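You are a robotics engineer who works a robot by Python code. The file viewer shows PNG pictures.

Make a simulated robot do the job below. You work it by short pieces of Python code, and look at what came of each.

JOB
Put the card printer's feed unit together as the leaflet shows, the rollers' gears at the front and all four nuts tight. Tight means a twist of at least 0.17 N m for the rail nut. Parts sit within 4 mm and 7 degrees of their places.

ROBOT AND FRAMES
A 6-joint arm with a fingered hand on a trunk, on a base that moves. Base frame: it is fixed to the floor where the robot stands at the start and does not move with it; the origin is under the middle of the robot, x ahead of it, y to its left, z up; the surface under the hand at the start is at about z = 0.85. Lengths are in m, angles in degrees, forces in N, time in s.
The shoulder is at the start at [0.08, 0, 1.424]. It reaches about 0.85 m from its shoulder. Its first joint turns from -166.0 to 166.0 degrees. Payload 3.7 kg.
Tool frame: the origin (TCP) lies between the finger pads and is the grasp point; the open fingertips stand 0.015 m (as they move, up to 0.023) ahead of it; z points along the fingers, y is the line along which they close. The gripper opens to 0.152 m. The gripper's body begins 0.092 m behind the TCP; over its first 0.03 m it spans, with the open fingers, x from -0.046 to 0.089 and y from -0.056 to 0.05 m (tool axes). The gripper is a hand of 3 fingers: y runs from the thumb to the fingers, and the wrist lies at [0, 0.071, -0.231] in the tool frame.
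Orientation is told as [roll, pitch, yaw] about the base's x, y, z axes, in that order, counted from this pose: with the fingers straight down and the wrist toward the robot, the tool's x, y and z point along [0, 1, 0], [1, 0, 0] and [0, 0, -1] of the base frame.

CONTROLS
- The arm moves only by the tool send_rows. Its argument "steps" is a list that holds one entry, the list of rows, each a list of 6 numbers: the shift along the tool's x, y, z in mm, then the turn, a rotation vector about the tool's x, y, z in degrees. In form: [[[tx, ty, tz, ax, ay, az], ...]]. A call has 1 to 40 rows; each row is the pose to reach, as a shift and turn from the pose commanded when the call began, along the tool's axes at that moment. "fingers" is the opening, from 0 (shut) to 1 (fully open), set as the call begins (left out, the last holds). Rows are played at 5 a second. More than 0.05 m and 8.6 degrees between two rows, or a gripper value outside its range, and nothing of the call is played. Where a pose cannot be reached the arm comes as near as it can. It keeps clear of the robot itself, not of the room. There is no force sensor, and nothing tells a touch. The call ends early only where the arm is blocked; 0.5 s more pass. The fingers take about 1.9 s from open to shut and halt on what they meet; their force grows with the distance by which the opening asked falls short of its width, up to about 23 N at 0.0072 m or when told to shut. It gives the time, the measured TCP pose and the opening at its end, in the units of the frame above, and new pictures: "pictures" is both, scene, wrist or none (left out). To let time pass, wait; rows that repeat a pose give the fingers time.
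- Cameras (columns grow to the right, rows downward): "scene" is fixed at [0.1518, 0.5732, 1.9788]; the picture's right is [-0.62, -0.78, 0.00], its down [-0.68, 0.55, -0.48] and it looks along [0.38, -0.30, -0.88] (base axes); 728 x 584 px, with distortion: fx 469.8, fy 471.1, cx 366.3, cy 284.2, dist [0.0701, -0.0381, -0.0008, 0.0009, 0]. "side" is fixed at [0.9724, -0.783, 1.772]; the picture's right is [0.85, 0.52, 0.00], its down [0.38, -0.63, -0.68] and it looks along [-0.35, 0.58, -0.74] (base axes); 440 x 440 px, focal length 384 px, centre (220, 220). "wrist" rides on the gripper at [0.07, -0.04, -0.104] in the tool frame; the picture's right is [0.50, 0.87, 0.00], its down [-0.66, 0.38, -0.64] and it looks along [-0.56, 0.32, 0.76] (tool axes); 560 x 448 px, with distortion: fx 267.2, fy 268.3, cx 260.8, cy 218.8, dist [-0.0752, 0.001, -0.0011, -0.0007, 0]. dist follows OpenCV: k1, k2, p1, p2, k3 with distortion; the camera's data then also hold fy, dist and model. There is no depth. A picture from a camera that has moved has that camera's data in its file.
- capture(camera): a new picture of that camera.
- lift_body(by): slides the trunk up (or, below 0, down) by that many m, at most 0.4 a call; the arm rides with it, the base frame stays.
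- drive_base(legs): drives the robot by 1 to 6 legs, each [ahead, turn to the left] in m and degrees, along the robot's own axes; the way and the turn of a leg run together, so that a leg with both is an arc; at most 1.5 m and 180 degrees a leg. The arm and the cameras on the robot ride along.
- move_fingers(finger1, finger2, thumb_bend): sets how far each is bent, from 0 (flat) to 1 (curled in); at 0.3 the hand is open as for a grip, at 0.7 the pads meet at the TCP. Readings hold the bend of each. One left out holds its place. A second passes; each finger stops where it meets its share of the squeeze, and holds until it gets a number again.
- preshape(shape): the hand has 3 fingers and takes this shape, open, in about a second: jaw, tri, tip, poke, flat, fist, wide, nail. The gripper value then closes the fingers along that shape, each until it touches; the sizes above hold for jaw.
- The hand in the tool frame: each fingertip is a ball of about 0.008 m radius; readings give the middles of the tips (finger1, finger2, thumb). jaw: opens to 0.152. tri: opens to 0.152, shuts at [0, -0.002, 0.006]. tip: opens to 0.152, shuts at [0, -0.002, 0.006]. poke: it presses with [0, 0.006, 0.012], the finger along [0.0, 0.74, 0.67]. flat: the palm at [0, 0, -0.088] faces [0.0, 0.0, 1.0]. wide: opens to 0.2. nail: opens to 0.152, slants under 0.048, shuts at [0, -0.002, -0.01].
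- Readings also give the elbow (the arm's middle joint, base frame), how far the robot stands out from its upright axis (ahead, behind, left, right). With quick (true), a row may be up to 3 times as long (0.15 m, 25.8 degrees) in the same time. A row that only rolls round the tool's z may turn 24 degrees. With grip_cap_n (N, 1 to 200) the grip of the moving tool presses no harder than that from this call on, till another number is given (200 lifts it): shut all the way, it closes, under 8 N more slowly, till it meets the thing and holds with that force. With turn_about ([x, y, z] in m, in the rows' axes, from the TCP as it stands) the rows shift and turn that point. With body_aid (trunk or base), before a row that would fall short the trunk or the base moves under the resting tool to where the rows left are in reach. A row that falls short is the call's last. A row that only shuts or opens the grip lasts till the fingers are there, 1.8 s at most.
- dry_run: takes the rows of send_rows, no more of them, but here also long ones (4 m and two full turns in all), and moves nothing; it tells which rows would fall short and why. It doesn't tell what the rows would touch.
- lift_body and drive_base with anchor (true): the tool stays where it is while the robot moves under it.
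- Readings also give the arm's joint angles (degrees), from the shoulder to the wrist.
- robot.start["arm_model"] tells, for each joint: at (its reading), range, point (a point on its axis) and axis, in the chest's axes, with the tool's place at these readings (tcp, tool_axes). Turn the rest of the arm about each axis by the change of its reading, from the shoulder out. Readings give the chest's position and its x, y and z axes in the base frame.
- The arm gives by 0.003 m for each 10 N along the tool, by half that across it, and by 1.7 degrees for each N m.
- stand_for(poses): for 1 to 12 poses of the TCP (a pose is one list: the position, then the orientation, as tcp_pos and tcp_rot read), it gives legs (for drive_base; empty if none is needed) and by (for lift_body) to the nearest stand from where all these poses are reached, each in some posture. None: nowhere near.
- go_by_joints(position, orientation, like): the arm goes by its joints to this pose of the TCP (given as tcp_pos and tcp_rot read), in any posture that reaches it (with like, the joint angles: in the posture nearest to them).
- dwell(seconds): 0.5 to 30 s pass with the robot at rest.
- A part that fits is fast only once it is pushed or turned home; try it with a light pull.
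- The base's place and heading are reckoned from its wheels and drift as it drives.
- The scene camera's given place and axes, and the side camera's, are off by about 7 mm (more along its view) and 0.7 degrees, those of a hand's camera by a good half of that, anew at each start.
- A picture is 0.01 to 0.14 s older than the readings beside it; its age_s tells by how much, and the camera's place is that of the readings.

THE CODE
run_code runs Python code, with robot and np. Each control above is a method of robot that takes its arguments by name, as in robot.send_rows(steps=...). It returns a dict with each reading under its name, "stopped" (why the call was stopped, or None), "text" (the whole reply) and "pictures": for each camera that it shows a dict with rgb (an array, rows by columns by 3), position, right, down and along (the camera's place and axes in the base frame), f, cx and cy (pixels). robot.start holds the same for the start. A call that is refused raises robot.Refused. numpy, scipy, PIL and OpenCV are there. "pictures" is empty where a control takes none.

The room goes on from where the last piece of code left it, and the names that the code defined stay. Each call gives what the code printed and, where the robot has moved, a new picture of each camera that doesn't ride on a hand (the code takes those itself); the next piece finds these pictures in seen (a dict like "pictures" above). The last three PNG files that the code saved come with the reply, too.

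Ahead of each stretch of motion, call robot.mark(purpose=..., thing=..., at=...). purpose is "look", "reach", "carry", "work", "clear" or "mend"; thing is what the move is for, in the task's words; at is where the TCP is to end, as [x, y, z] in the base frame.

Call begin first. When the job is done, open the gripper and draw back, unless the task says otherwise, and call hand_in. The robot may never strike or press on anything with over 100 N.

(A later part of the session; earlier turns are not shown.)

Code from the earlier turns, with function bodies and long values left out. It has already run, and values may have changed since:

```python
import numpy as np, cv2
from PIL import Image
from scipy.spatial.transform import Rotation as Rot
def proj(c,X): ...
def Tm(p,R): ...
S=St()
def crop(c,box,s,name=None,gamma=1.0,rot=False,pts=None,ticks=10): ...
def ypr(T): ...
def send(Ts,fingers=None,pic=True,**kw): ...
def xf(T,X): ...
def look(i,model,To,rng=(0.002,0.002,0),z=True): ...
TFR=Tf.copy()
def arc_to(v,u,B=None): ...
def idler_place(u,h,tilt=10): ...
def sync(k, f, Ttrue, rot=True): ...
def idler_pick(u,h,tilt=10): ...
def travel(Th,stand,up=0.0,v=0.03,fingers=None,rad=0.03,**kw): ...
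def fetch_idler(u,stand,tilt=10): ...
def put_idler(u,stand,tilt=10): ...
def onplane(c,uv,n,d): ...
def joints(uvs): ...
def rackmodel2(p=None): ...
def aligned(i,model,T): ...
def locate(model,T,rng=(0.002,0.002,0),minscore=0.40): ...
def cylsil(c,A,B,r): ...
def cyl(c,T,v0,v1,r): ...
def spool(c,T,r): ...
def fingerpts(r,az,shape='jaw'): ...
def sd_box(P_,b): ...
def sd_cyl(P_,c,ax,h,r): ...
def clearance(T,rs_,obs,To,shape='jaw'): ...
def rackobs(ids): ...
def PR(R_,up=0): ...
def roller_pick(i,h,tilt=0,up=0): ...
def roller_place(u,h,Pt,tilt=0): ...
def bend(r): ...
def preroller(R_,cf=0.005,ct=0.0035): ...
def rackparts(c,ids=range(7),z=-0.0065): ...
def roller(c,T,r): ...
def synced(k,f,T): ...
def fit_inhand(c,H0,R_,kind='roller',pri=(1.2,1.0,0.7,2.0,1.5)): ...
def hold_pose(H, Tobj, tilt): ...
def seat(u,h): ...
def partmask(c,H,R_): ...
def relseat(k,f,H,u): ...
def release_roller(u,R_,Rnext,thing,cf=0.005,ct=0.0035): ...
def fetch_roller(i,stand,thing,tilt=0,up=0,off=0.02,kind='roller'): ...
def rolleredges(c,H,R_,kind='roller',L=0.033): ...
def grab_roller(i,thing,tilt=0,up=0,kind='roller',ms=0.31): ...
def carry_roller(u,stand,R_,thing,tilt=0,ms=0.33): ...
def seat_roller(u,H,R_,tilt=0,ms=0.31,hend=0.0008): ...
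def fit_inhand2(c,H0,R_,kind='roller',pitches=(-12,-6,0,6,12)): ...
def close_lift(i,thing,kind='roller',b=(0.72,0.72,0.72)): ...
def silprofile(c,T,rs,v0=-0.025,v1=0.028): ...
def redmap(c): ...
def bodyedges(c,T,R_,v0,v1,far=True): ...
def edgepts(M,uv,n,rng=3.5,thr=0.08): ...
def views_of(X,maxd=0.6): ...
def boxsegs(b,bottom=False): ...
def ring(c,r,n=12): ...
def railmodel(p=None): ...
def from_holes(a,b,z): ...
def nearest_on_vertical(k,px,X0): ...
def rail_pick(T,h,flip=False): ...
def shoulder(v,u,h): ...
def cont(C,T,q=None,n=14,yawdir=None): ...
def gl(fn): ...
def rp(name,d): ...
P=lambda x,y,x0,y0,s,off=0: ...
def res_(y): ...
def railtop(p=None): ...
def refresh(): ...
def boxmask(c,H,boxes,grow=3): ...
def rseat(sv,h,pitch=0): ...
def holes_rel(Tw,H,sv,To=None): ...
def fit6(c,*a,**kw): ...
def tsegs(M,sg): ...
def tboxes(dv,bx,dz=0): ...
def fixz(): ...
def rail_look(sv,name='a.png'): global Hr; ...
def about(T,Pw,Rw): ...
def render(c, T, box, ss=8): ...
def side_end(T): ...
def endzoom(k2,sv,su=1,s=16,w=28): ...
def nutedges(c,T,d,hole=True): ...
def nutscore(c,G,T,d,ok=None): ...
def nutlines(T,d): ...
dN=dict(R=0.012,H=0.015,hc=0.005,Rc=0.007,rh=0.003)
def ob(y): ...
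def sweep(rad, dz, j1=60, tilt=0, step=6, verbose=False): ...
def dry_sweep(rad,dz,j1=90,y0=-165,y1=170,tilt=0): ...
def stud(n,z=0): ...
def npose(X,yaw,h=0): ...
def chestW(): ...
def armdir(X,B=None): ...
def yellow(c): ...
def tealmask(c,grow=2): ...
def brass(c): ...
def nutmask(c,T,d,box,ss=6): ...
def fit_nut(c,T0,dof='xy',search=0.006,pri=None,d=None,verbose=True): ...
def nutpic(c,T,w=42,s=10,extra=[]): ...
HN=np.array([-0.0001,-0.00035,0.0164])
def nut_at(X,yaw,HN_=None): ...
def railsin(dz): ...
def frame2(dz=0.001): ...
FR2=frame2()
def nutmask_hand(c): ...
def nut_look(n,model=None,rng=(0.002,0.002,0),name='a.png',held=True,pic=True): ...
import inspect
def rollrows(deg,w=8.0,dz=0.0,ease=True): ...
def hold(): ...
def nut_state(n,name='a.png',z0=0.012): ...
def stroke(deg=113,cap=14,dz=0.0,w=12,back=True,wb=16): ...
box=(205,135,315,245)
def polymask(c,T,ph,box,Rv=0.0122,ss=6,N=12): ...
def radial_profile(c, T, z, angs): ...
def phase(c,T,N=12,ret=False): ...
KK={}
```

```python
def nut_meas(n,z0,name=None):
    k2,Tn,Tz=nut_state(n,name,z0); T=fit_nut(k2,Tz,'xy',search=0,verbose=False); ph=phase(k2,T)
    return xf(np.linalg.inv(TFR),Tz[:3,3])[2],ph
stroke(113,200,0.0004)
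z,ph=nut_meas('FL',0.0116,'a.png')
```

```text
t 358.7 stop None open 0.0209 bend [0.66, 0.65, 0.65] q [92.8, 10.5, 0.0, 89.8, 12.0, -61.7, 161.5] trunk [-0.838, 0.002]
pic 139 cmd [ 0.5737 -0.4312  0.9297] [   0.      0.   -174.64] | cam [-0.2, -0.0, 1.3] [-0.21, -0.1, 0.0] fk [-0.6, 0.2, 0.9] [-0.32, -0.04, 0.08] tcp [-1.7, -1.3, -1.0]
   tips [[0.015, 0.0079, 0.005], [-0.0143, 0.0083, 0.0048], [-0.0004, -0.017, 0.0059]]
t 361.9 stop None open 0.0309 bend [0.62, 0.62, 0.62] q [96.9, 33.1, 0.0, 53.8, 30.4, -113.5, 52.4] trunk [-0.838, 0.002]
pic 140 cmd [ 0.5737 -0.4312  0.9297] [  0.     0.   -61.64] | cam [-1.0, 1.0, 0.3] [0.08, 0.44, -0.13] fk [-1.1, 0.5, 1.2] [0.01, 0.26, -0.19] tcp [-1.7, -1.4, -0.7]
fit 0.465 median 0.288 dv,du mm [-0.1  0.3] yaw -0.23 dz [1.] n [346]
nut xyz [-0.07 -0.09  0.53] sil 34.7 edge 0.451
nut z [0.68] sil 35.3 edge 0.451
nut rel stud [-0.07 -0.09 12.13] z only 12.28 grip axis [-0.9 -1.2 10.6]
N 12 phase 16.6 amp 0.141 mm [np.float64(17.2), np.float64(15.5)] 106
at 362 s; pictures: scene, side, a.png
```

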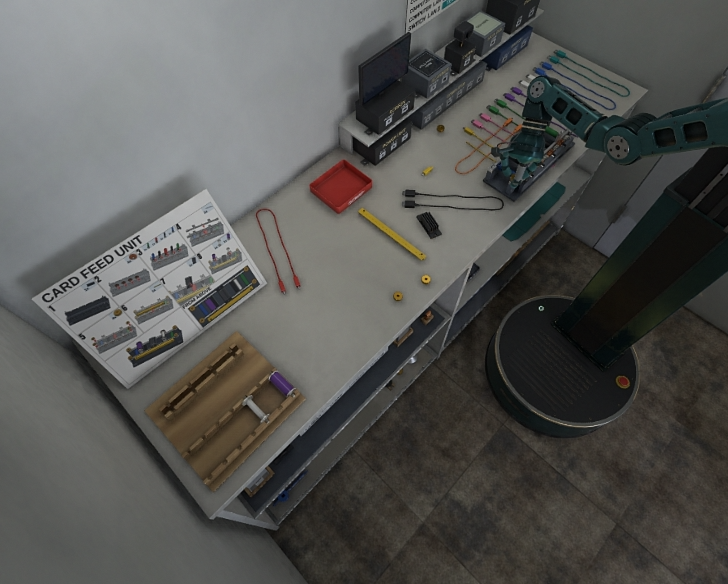

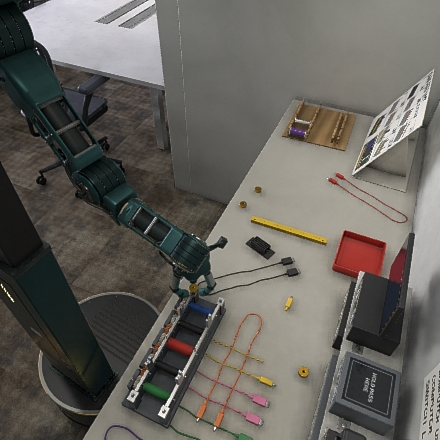

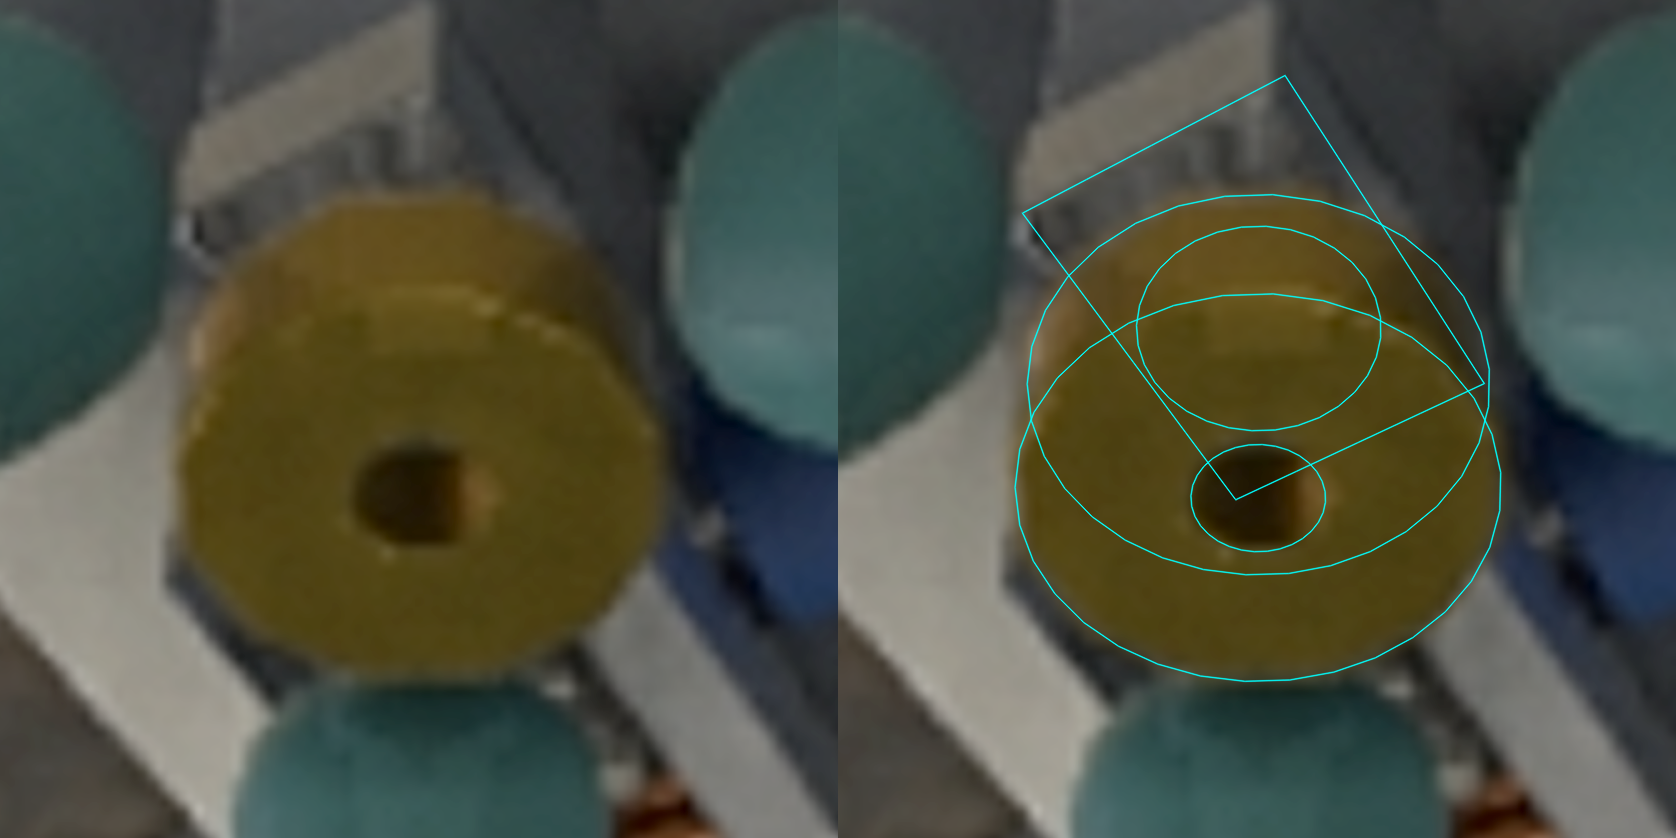

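```python
for i in (135,137,139):
    nutmask_hand(S.W[i]); k,f=look(i,FR2,TFR); kk=synced(k,f,TFR); 
    print(i,'hand true ypr',ypr(kk['Tw']),'q',S.W[i]['q'])
    T0=kk['Tw']@Tm(HN,np.diag([1,-1,-1])); T0[:3,:3]=TFR[:3,:3]
    T=fit_nut(kk,T0,'xyz',search=0); print('  nut',np.round(xf(np.linalg.inv(Tm(stud('FL'),TFR[:3,:3])),T[:3,3])*1e3,2)); phase(kk,T)
box=(205,135,315,245)
Image.fromarray(np.hstack([crop(S.W[137],box,8,None,1.5),crop(S.W[139],box,8,None,1.5)])).save('b.png')
# background registration between end-of-stroke pictures (rotation about the tool axis)
def bgreg(i,j):
    a=cv2.cvtColor(S.W[i]['rgb'],cv2.COLOR_RGB2GRAY).astype(np.float32); b=cv2.cvtColor(S.W[j]['rgb'],cv2.COLOR_RGB2GRAY).astype(np.float32)
    m=(~(tealmask(S.W[i],8)|tealmask(S.W[j],8))).astype(np.uint8)
    p=cv2.goodFeaturesToTrack(a,400,0.01,6,mask=m)
    q_,st,err=cv2.calcOpticalFlowPyrLK(a.astype(np.uint8),b.astype(np.uint8),p,None,winSize=(15,15),maxLevel=2)
    return p[st[:,0]>0,0],q_[st[:,0]>0,0]
p,q_=bgreg(137,139)
im=cv2.resize(S.W[137]['rgb'],None,fx=3,fy=3,interpolation=cv2.INTER_CUBIC)
for a,b in zip(p,q_): cv2.line(im,tuple((a*3).astype(int).tolist()),tuple((a*3+(b-a)*20).astype(int).tolist()),(255,0,255),1); cv2.circle(im,tuple((a*3).astype(int).tolist()),2,(255,255,0))
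Image.fromarray(im).save('c.png')
```

```text
fit 0.514 median 0.225 dv,du mm [0.2 0.5] yaw -0.17 dz [1.1] n [295]
135 hand true ypr [   0.12    0.47 -174.84] q [ 92.7  10.5   0.   90.1  11.6 -61.7 162.1]
nut xyz [-0.21 -0.   -0.02] sil 7.7 edge 0.627
  nut [ 0.1  -1.12 11.83]
N 12 phase 27.3 amp 0.095 mm [np.float64(23.1), np.float64(0.2)] 65
fit 0.513 median 0.221 dv,du mm [0.2 0.2] yaw -0.17 dz [0.9] n [292]
137 hand true ypr [  -0.07    0.18 -174.88] q [ 92.8  10.7   0.   89.6  11.7 -61.7 162.1]
nut xyz [-0.8   0.21  0.6 ] sil 9.0 edge 0.636
  nut [-0.14 -0.8  11.23]
N 12 phase 10.6 amp 0.103 mm [np.float64(8.2), np.float64(10.8)] 63
fit 0.505 median 0.223 dv,du mm [0.5 0.3] yaw -0.19 dz [1.4] n [291]
139 hand true ypr [  -0.      0.27 -174.41] q [ 92.8  10.5   0.   89.8  12.  -61.7 161.5]
nut xyz [ 0.02 -0.11  0.42] sil 7.1 edge 0.614
  nut [-0.18 -0.93 10.86]
N 12 phase 17.9 amp 0.182 mm [np.float64(17.9), np.float64(17.9)] 62
at 362 s; pictures: b.png, c.png
```

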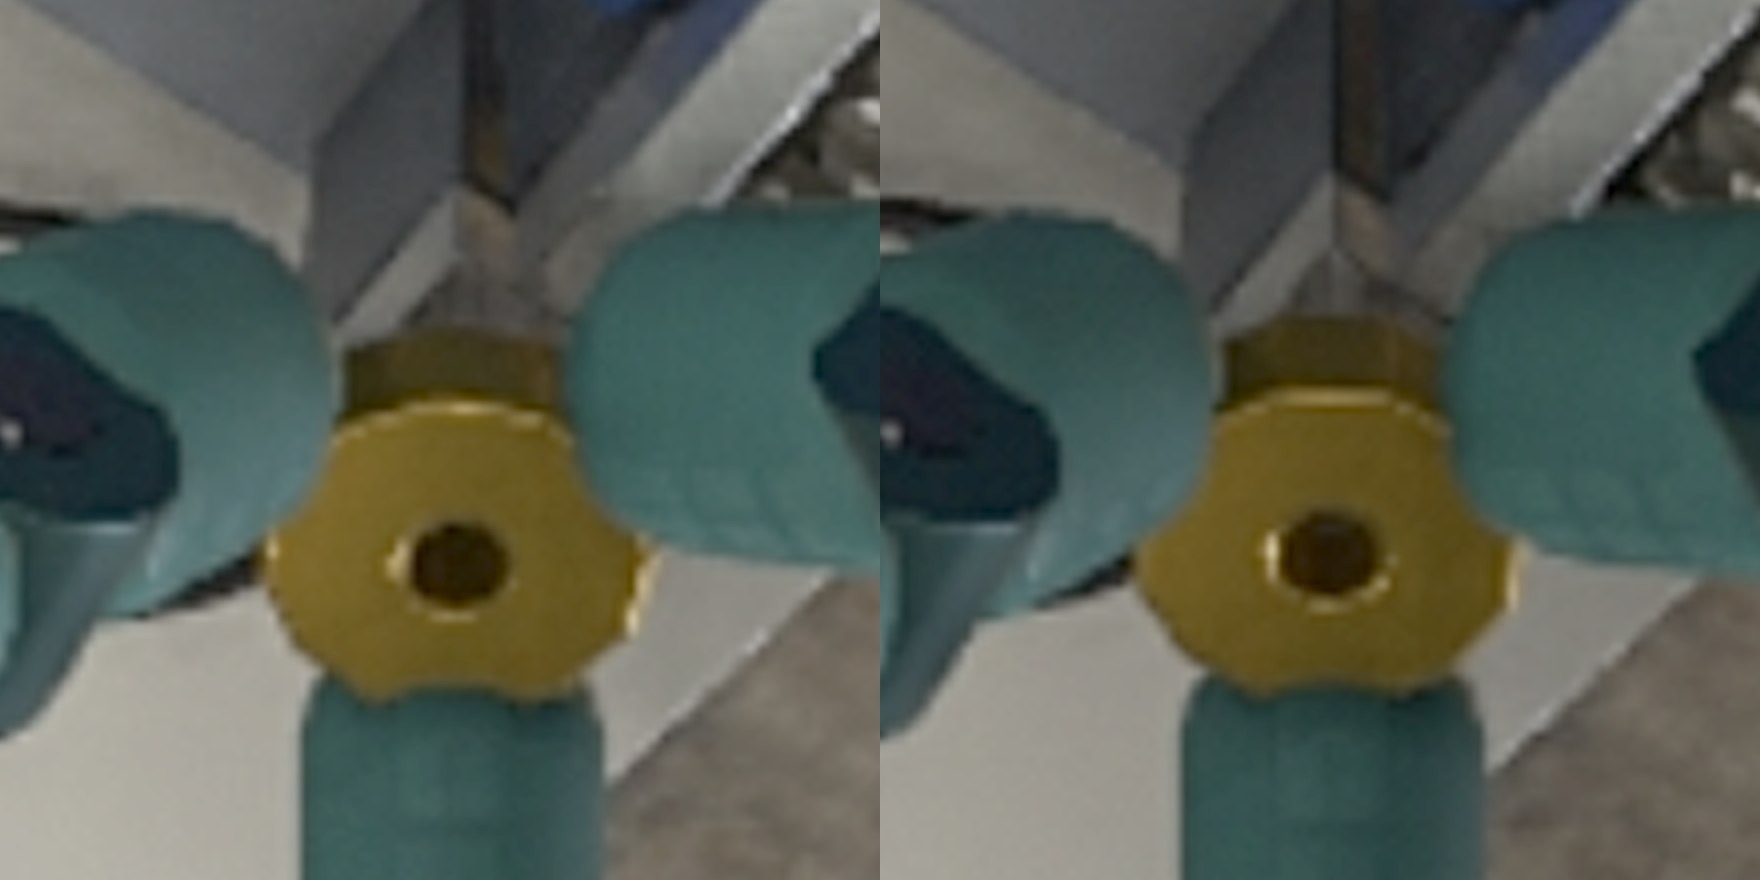

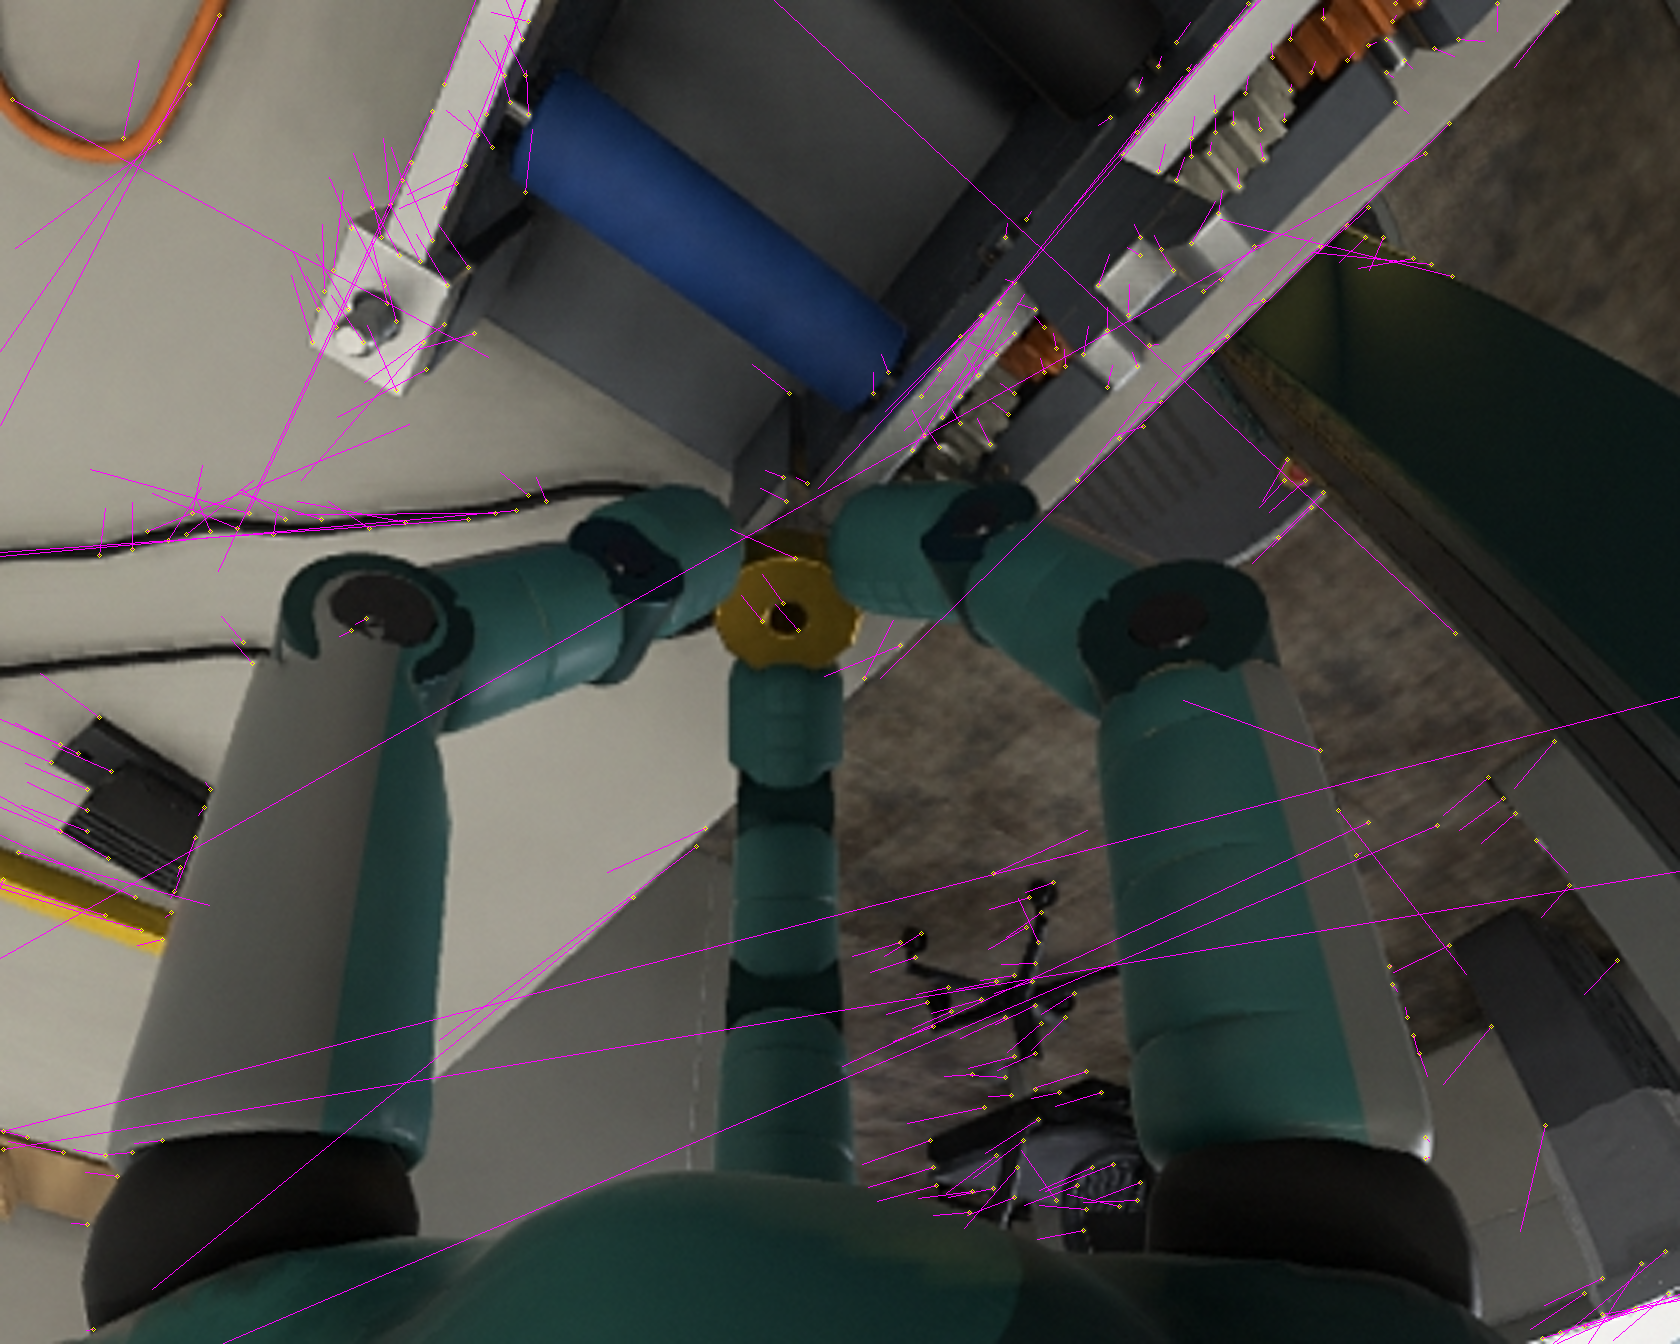

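```python
def held_meas(n,i=-1):
    c=S.W[i]; nutmask_hand(c); k,f=look(i,FR2,TFR); kk=synced(k,f,TFR)
    T0=kk['Tw']@Tm(HN,np.diag([1,-1,-1])); T0[:3,:3]=TFR[:3,:3]
    T=fit_nut(kk,T0,'xyz',search=0,verbose=False); e=xf(np.linalg.inv(Tm(stud(n),TFR[:3,:3])),T[:3,3])
    cmd=S.Bep[c['ep']]@c['relcmd']; lag=lambda R:round(float(np.degrees(Rot.from_matrix(R@cmd[:3,:3].T).as_rotvec()[2])),2)
    tp=c['tips']; az=np.degrees(np.arctan2(tp[:,1],tp[:,0]))%360-[30,150,270]
    print('  nut',np.round(e*1e3,2),'yaw lag: picture',lag(kk['Tw'][:3,:3]),'readings',lag(k['Tw'][:3,:3]),'tips az',np.round(az,1))
    return e[2],phase(kk,T)
c=send(hold()+rollrows(45,9),fingers=0,grip_cap_n=200)
held_meas('FL')
Image.fromarray(np.hstack([crop(S.W[-2],box,8,None,1.5),crop(S.W[-1],box,8,None,1.5)])).save('b.png')
```

```text
t 364.1 stop None open 0.0199 bend [0.66, 0.66, 0.65] q [99.5, 22.4, 0.0, 72.1, 40.0, -94.2, 92.4] trunk [-0.838, 0.002]
pic 141 cmd [ 0.5737 -0.4312  0.9297] [   0.      0.   -106.64] | cam [-0.1, -0.2, -0.7] [0.27, 0.12, -0.37] fk [-0.6, 0.4, 0.7] [0.26, 0.08, -0.25] tcp [0.5, -1.3, 0.6]
fit 0.541 median 0.257 dv,du mm [-0.3 -0.2] yaw -0.06 dz [1.] n [466]
  nut [-0.27 -0.22 11.02] yaw lag: picture -0.25 readings -0.31 tips az [0.5 0.2 2.7]
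N 12 phase 3.6 amp 0.189 mm [np.float64(0.6), np.float64(7.0)] 60
at 364 s; pictures: scene, side, b.png
```

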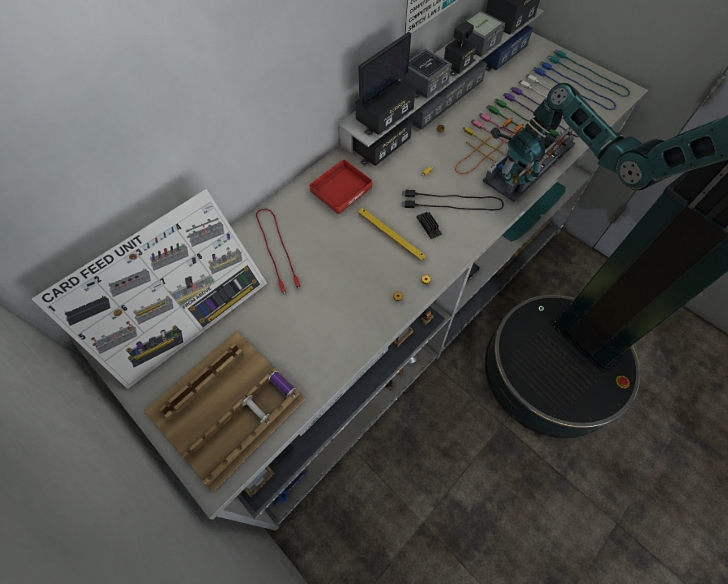

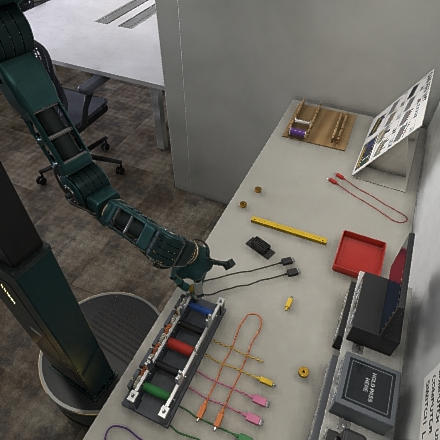

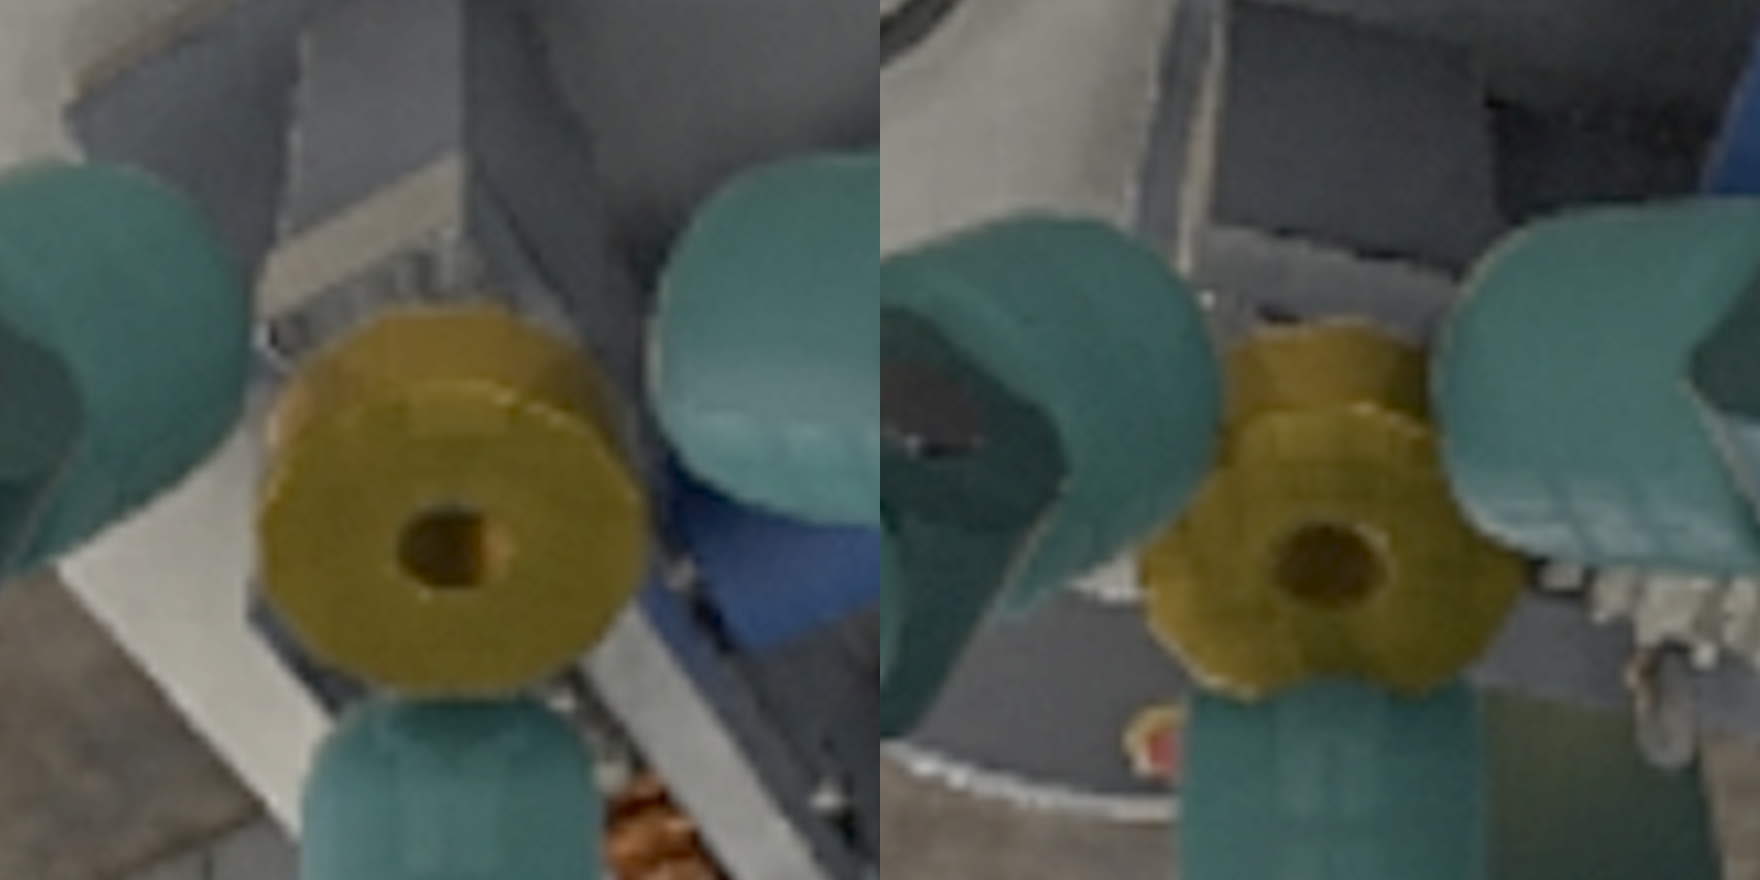

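```python
c=send(rollrows(68,12,0.0003))
held_meas('FL')
send(hold()+rollrows(-113,16),fingers=0.2)
z,ph=nut_meas('FL',0.0116,'a.png')
```

```text
t 365.9 stop None open 0.0199 bend [0.66, 0.66, 0.65] q [92.7, 10.6, 0.0, 89.7, 11.6, -61.7, 161.7] trunk [-0.838, 0.002]
pic 142 cmd [ 0.5737 -0.4312  0.9294] [   0.      0.   -174.64] | cam [-1.2, -1.8, 0.6] [-0.08, 0.17, -0.01] fk [-1.2, -0.2, 1.3] [-0.27, 0.23, -0.04] tcp [-1.3, -0.9, 0.9]
fit 0.505 median 0.227 dv,du mm [ 0.4 -1. ] yaw 0.17 dz [2.1] n [292]
  nut [0.13 0.41 9.84] yaw lag: picture -0.2 readings -0.03 tips az [0.5 0.2 1. ]
N 12 phase 29.2 amp 0.111 mm [np.float64(5.4), np.float64(27.1)] 60
t 369.2 stop None open 0.0304 bend [0.62, 0.62, 0.62] q [97.0, 32.9, 0.0, 54.3, 30.7, -113.5, 52.3] trunk [-0.838, 0.002]
pic 143 cmd [ 0.5737 -0.4312  0.9294] [  0.     0.   -61.64] | cam [-0.3, 1.2, 0.3] [-0.29, 0.01, -0.29] fk [-0.6, -0.3, 2.2] [-0.37, -0.04, -0.23] tcp [-1.0, 0.3, 0.5]
fit 0.46 median 0.279 dv,du mm [0.1 0.5] yaw -0.31 dz [0.7] n [342]
nut xyz [-0.21  0.04  0.37] sil 28.7 edge 0.454
nut z [0.47] sil 34.9 edge 0.46
nut rel stud [-0.21  0.04 11.97] z only 12.07 grip axis [-0.8 -1.  10.9]
N 12 phase 27.7 amp 0.095 mm [np.float64(28.2), np.float64(26.9)] 107
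at 369 s; pictures: scene, side, a.png
```

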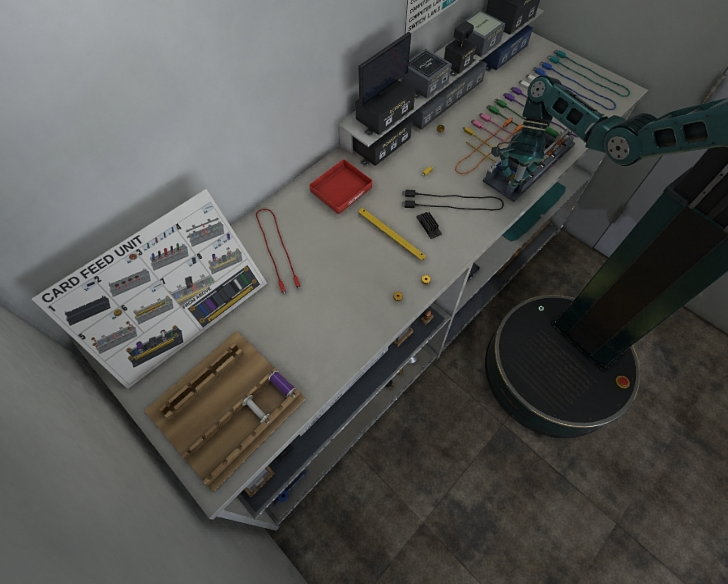

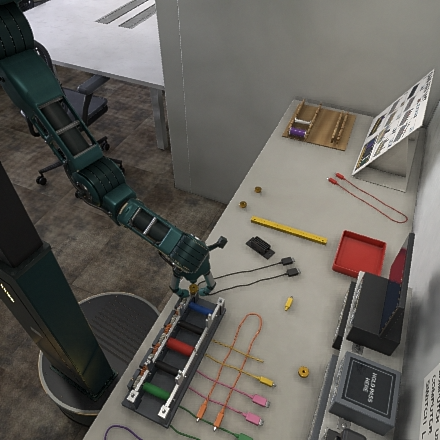

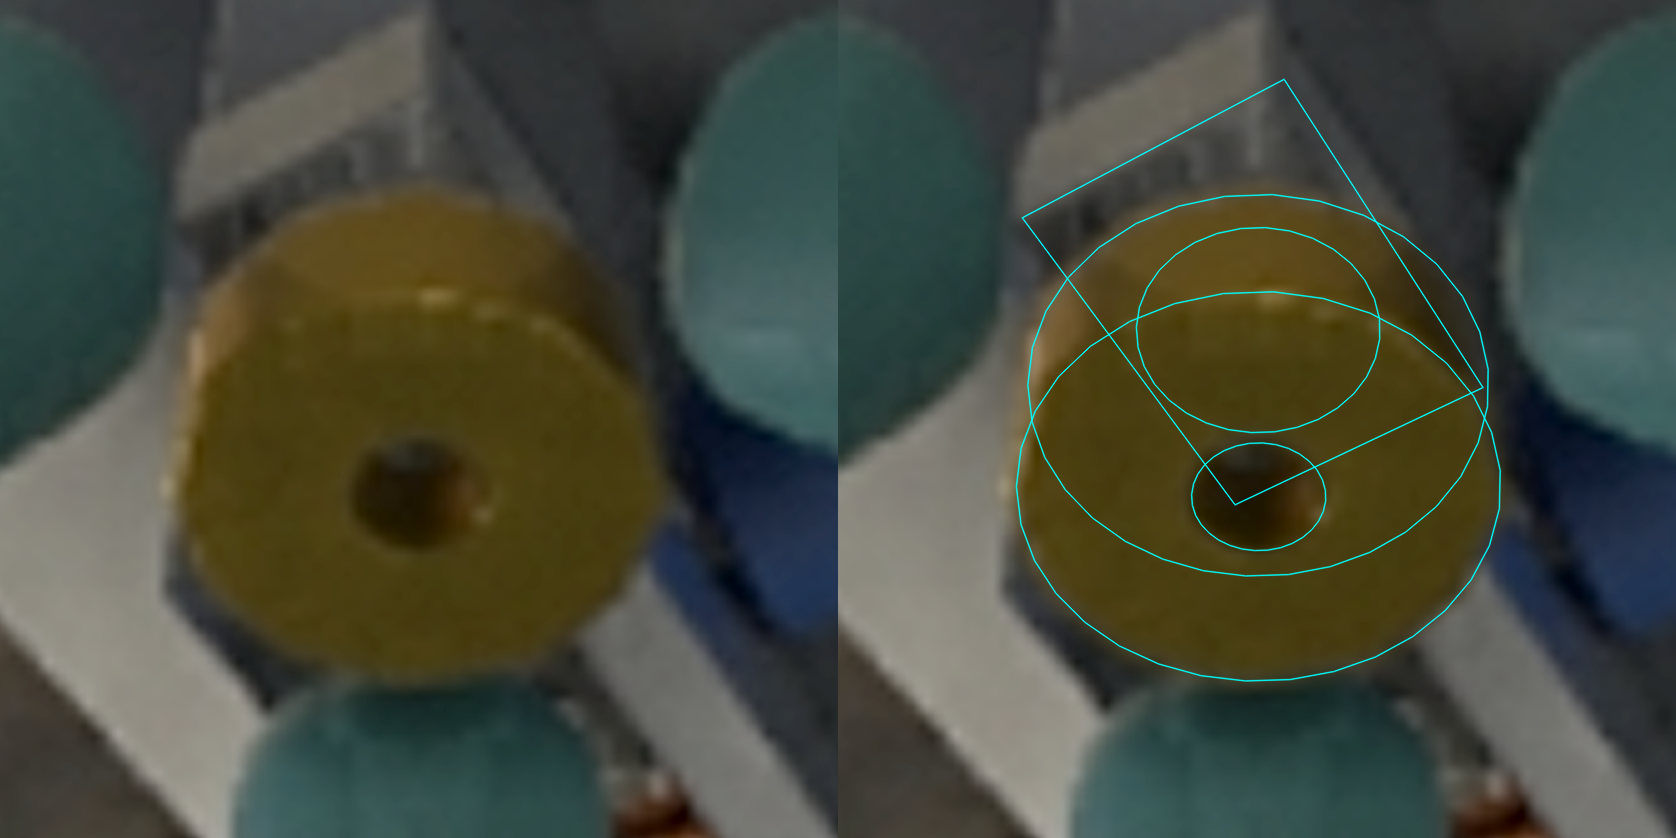

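```python
import io,contextlib
def quiet(f,*a,**k):
    b=io.StringIO()
    with contextlib.redirect_stdout(b): r=f(*a,**k)
    return r
def heldq(n,i=-1):
    c=S.W[i]; nutmask_hand(c); k,f=quiet(look,i,FR2,TFR); kk=synced(k,f,TFR)
    T0=kk['Tw']@Tm(HN,np.diag([1,-1,-1])); T0[:3,:3]=TFR[:3,:3]
    T=fit_nut(kk,T0,'xyz',search=0,verbose=False); e=xf(np.linalg.inv(Tm(stud(n),TFR[:3,:3])),T[:3,3])
    cmd=S.Bep[c['ep']]@c['relcmd']; lag=lambda R:round(float(np.degrees(Rot.from_matrix(R@cmd[:3,:3].T).as_rotvec()[2])),2)
    tp=c['tips']; az=np.degrees(np.arctan2(tp[:,1],tp[:,0]))%360-[30,150,270]
    return dict(pic=i%len(S.W),z=round(e[2]*1e3,2),lagp=lag(kk['Tw'][:3,:3]),lagr=lag(k['Tw'][:3,:3]),az=np.round(az,1).tolist(),ph=round(float(quiet(phase,kk,T)),1),j7=float(c['q'][6]))
def openq(n,z0):
    k2,Tn,Tz=quiet(nut_state,n,'a.png',z0); T=fit_nut(k2,Tz,'xy',search=0,verbose=False); ph=quiet(phase,k2,T)
    g=xf(np.linalg.inv(Tm(stud(n),TFR[:3,:3])),xf(k2['Tw'],HN))
    return dict(pic=len(S.W)-1,z=round(xf(np.linalg.inv(TFR),Tz[:3,3])[2]*1e3,2),ph=round(float(ph),1),grip=np.round(g*1e3,1).tolist())
def sendq(R,**kw):
    quiet(send,R,**kw)
    if S.last['stopped']: print(S.last['text']); raise Exception('stopped')
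LOG=[]
ph0=27.7
for s in range(4):
    sendq(hold()+rollrows(113,16,0.0001),fingers=0,grip_cap_n=200); h=heldq('FL'); print('held',h,'dph',round((h['ph']-ph0)%30,1))
    if h['lagr']>0.25 or np.mean(h['az'])<-2: break
    sendq(hold()+rollrows(-113,20),fingers=0.2); o=openq('FL',0.0112); print('   open',o,'dph',round((o['ph']-ph0)%30,1)); d=(o['ph']-ph0)%30; ph0=o['ph']
    if not 3<d<13: break
```

```text
held {'pic': 144, 'z': np.float64(10.07), 'lagp': -0.24, 'lagr': -0.54, 'az': [0.7, -1.2, 1.3], 'ph': 3.0, 'j7': 162.3} dph 5.3
   open {'pic': 145, 'z': np.float64(11.63), 'ph': 6.5, 'grip': [-0.7, -0.8, 10.0]} dph 8.8
held {'pic': 146, 'z': np.float64(9.98), 'lagp': -0.02, 'lagr': -0.38, 'az': [1.6, -2.0, -1.7], 'ph': 11.6, 'j7': 161.9} dph 5.1
   open {'pic': 147, 'z': np.float64(11.26), 'ph': 13.9, 'grip': [-1.1, -0.6, 10.4]} dph 7.4
held {'pic': 148, 'z': np.float64(9.58), 'lagp': 0.06, 'lagr': -0.17, 'az': [0.2, -2.1, -3.5], 'ph': 19.4, 'j7': 161.9} dph 5.5
   open {'pic': 149, 'z': np.float64(10.88), 'ph': 20.0, 'grip': [-0.5, -0.9, 10.3]} dph 6.1
held {'pic': 150, 'z': np.float64(9.47), 'lagp': 0.25, 'lagr': 0.1, 'az': [-2.2, 0.6, 0.4], 'ph': 25.6, 'j7': 161.3} dph 5.6
   open {'pic': 151, 'z': np.float64(10.72), 'ph': 29.6, 'grip': [-1.0, -1.0, 10.7]} dph 9.6
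at 392 s; pictures: scene, side, a.png
```

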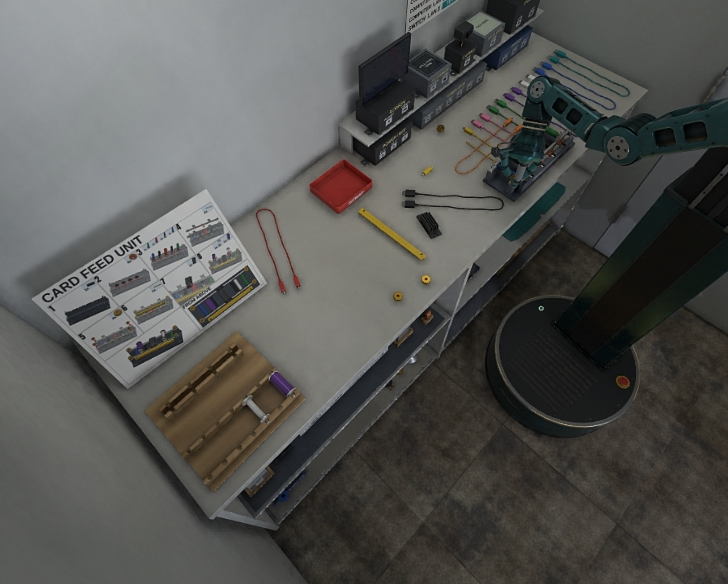

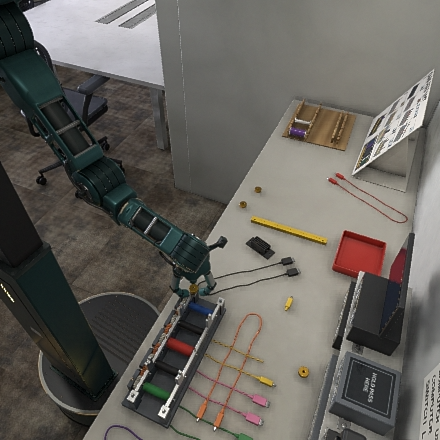

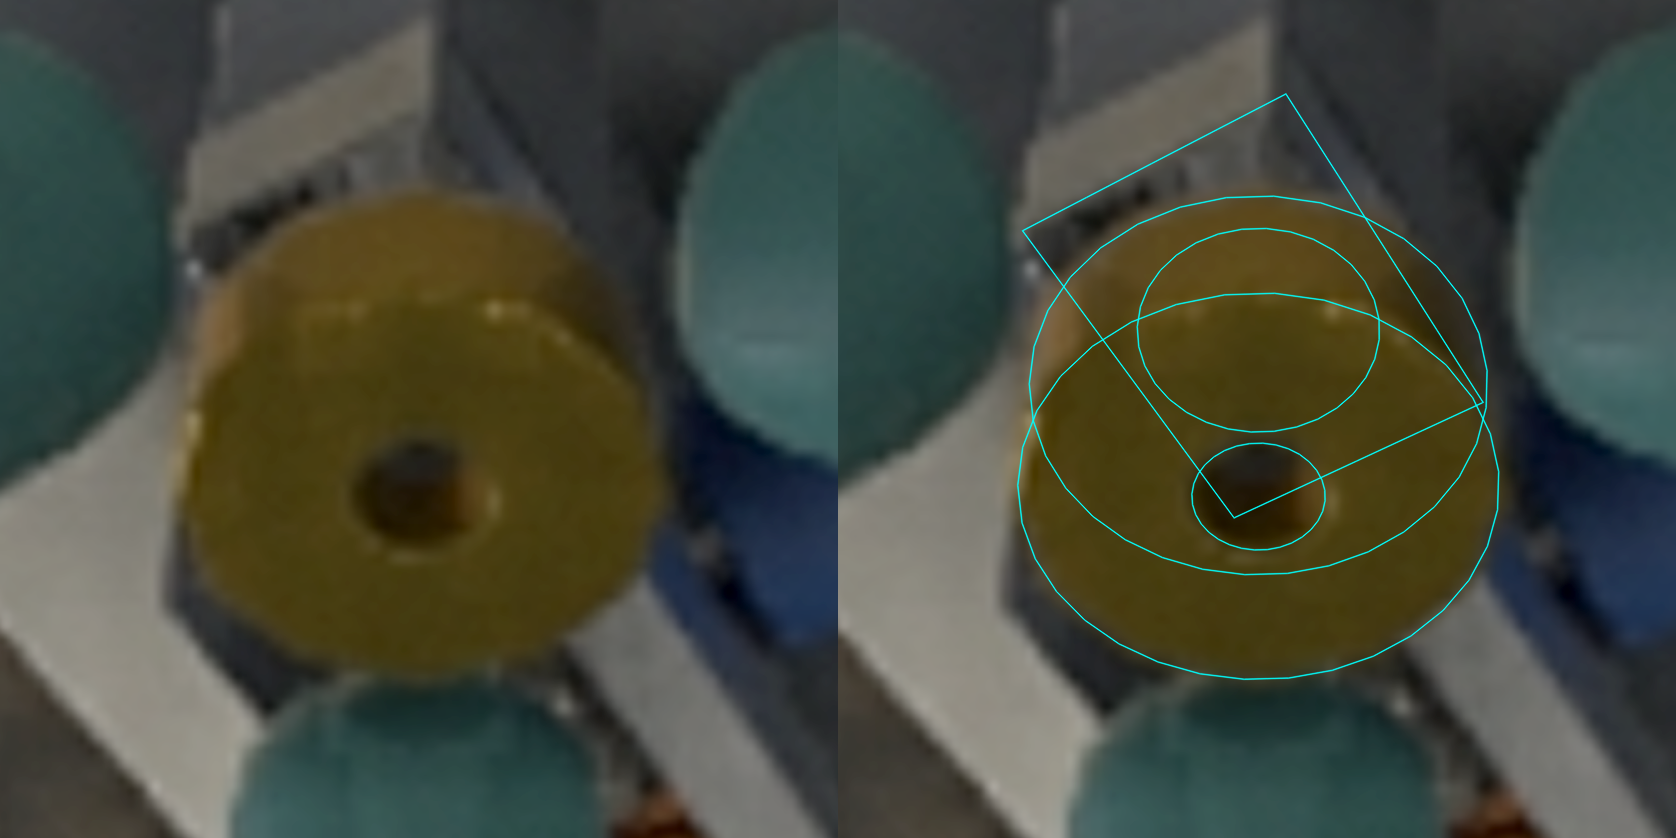

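```python
for s in range(3):
    sendq(hold()+rollrows(113,16,0.0001),fingers=0,grip_cap_n=200); h=heldq('FL'); d=(h['ph']-ph0)%30; print('held',h,'dph',round(d,1))
    if h['lagp']>0.45 or np.mean(h['az'])<-2.5 or not 1.5<d<10: break
    sendq(hold()+rollrows(-113,20),fingers=0.2); o=openq('FL',0.0105); print('   open',o,'dph',round((o['ph']-ph0)%30,1)); d=(o['ph']-ph0)%30; ph0=o['ph']
    if not 3<d<13: break
Image.fromarray(np.hstack([crop(S.W[150],box,8,None,1.5),crop(S.W[h['pic']],box,8,None,1.5)])).save('b.png')
```

```text
held {'pic': 152, 'z': np.float64(9.41), 'lagp': 0.01, 'lagr': -0.17, 'az': [0.7, -1.8, 0.0], 'ph': 12.7, 'j7': 161.8} dph 13.1
at 395 s; pictures: scene, side, b.png
```

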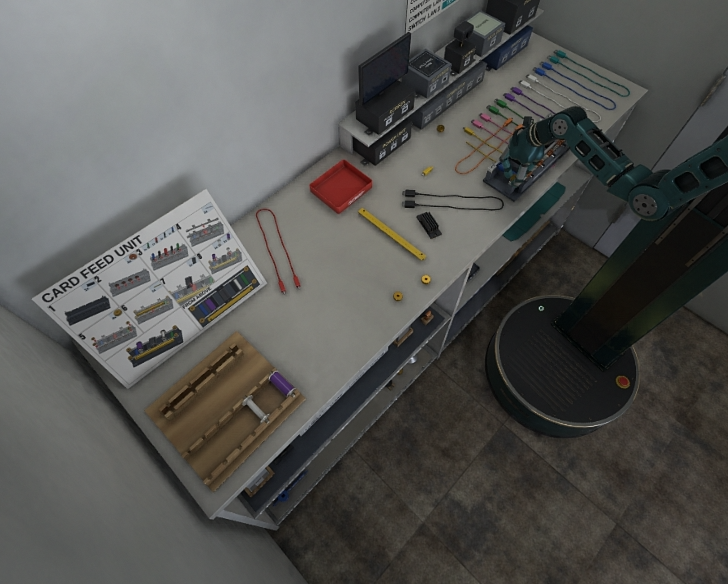

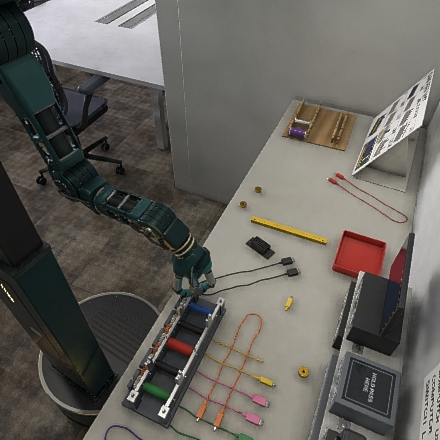

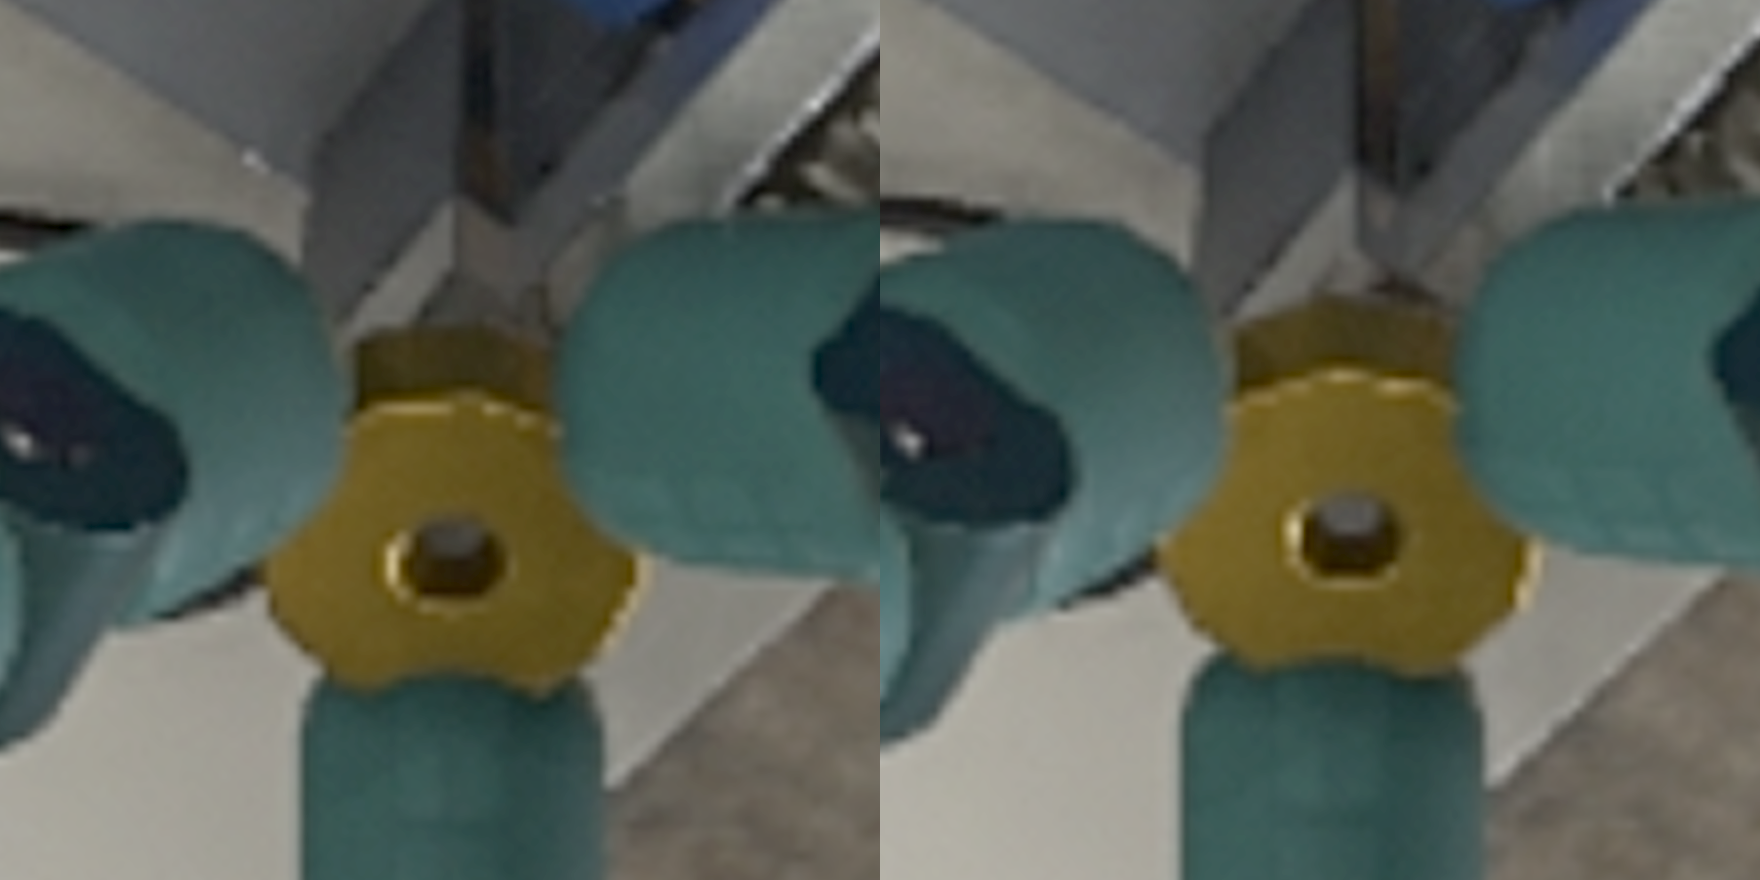

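```python
sendq(hold()+rollrows(-113,20),fingers=0.2); o=openq('FL',0.0105); print('   open',o,'dph',round((o['ph']-ph0)%30,1)); ph0=o['ph']
sendq(hold()+rollrows(45,9),fingers=0,grip_cap_n=200); h=heldq('FL'); d=(h['ph']-ph0)%30; print('held',h,'dph',round(d,1))
Image.fromarray(np.hstack([crop(S.W[141],box,8,None,1.5),crop(S.W[h['pic']],box,8,None,1.5)])).save('b.png')
```

```text
open {'pic': 153, 'z': np.float64(10.44), 'ph': 13.1, 'grip': [-0.3, -0.6, 10.1]} dph 13.5
held {'pic': 154, 'z': np.float64(10.04), 'lagp': 0.19, 'lagr': -0.15, 'az': [-3.7, -0.4, 1.4], 'ph': 24.8, 'j7': 92.0} dph 11.7
at 401 s; pictures: scene, side, a.png, b.png
```

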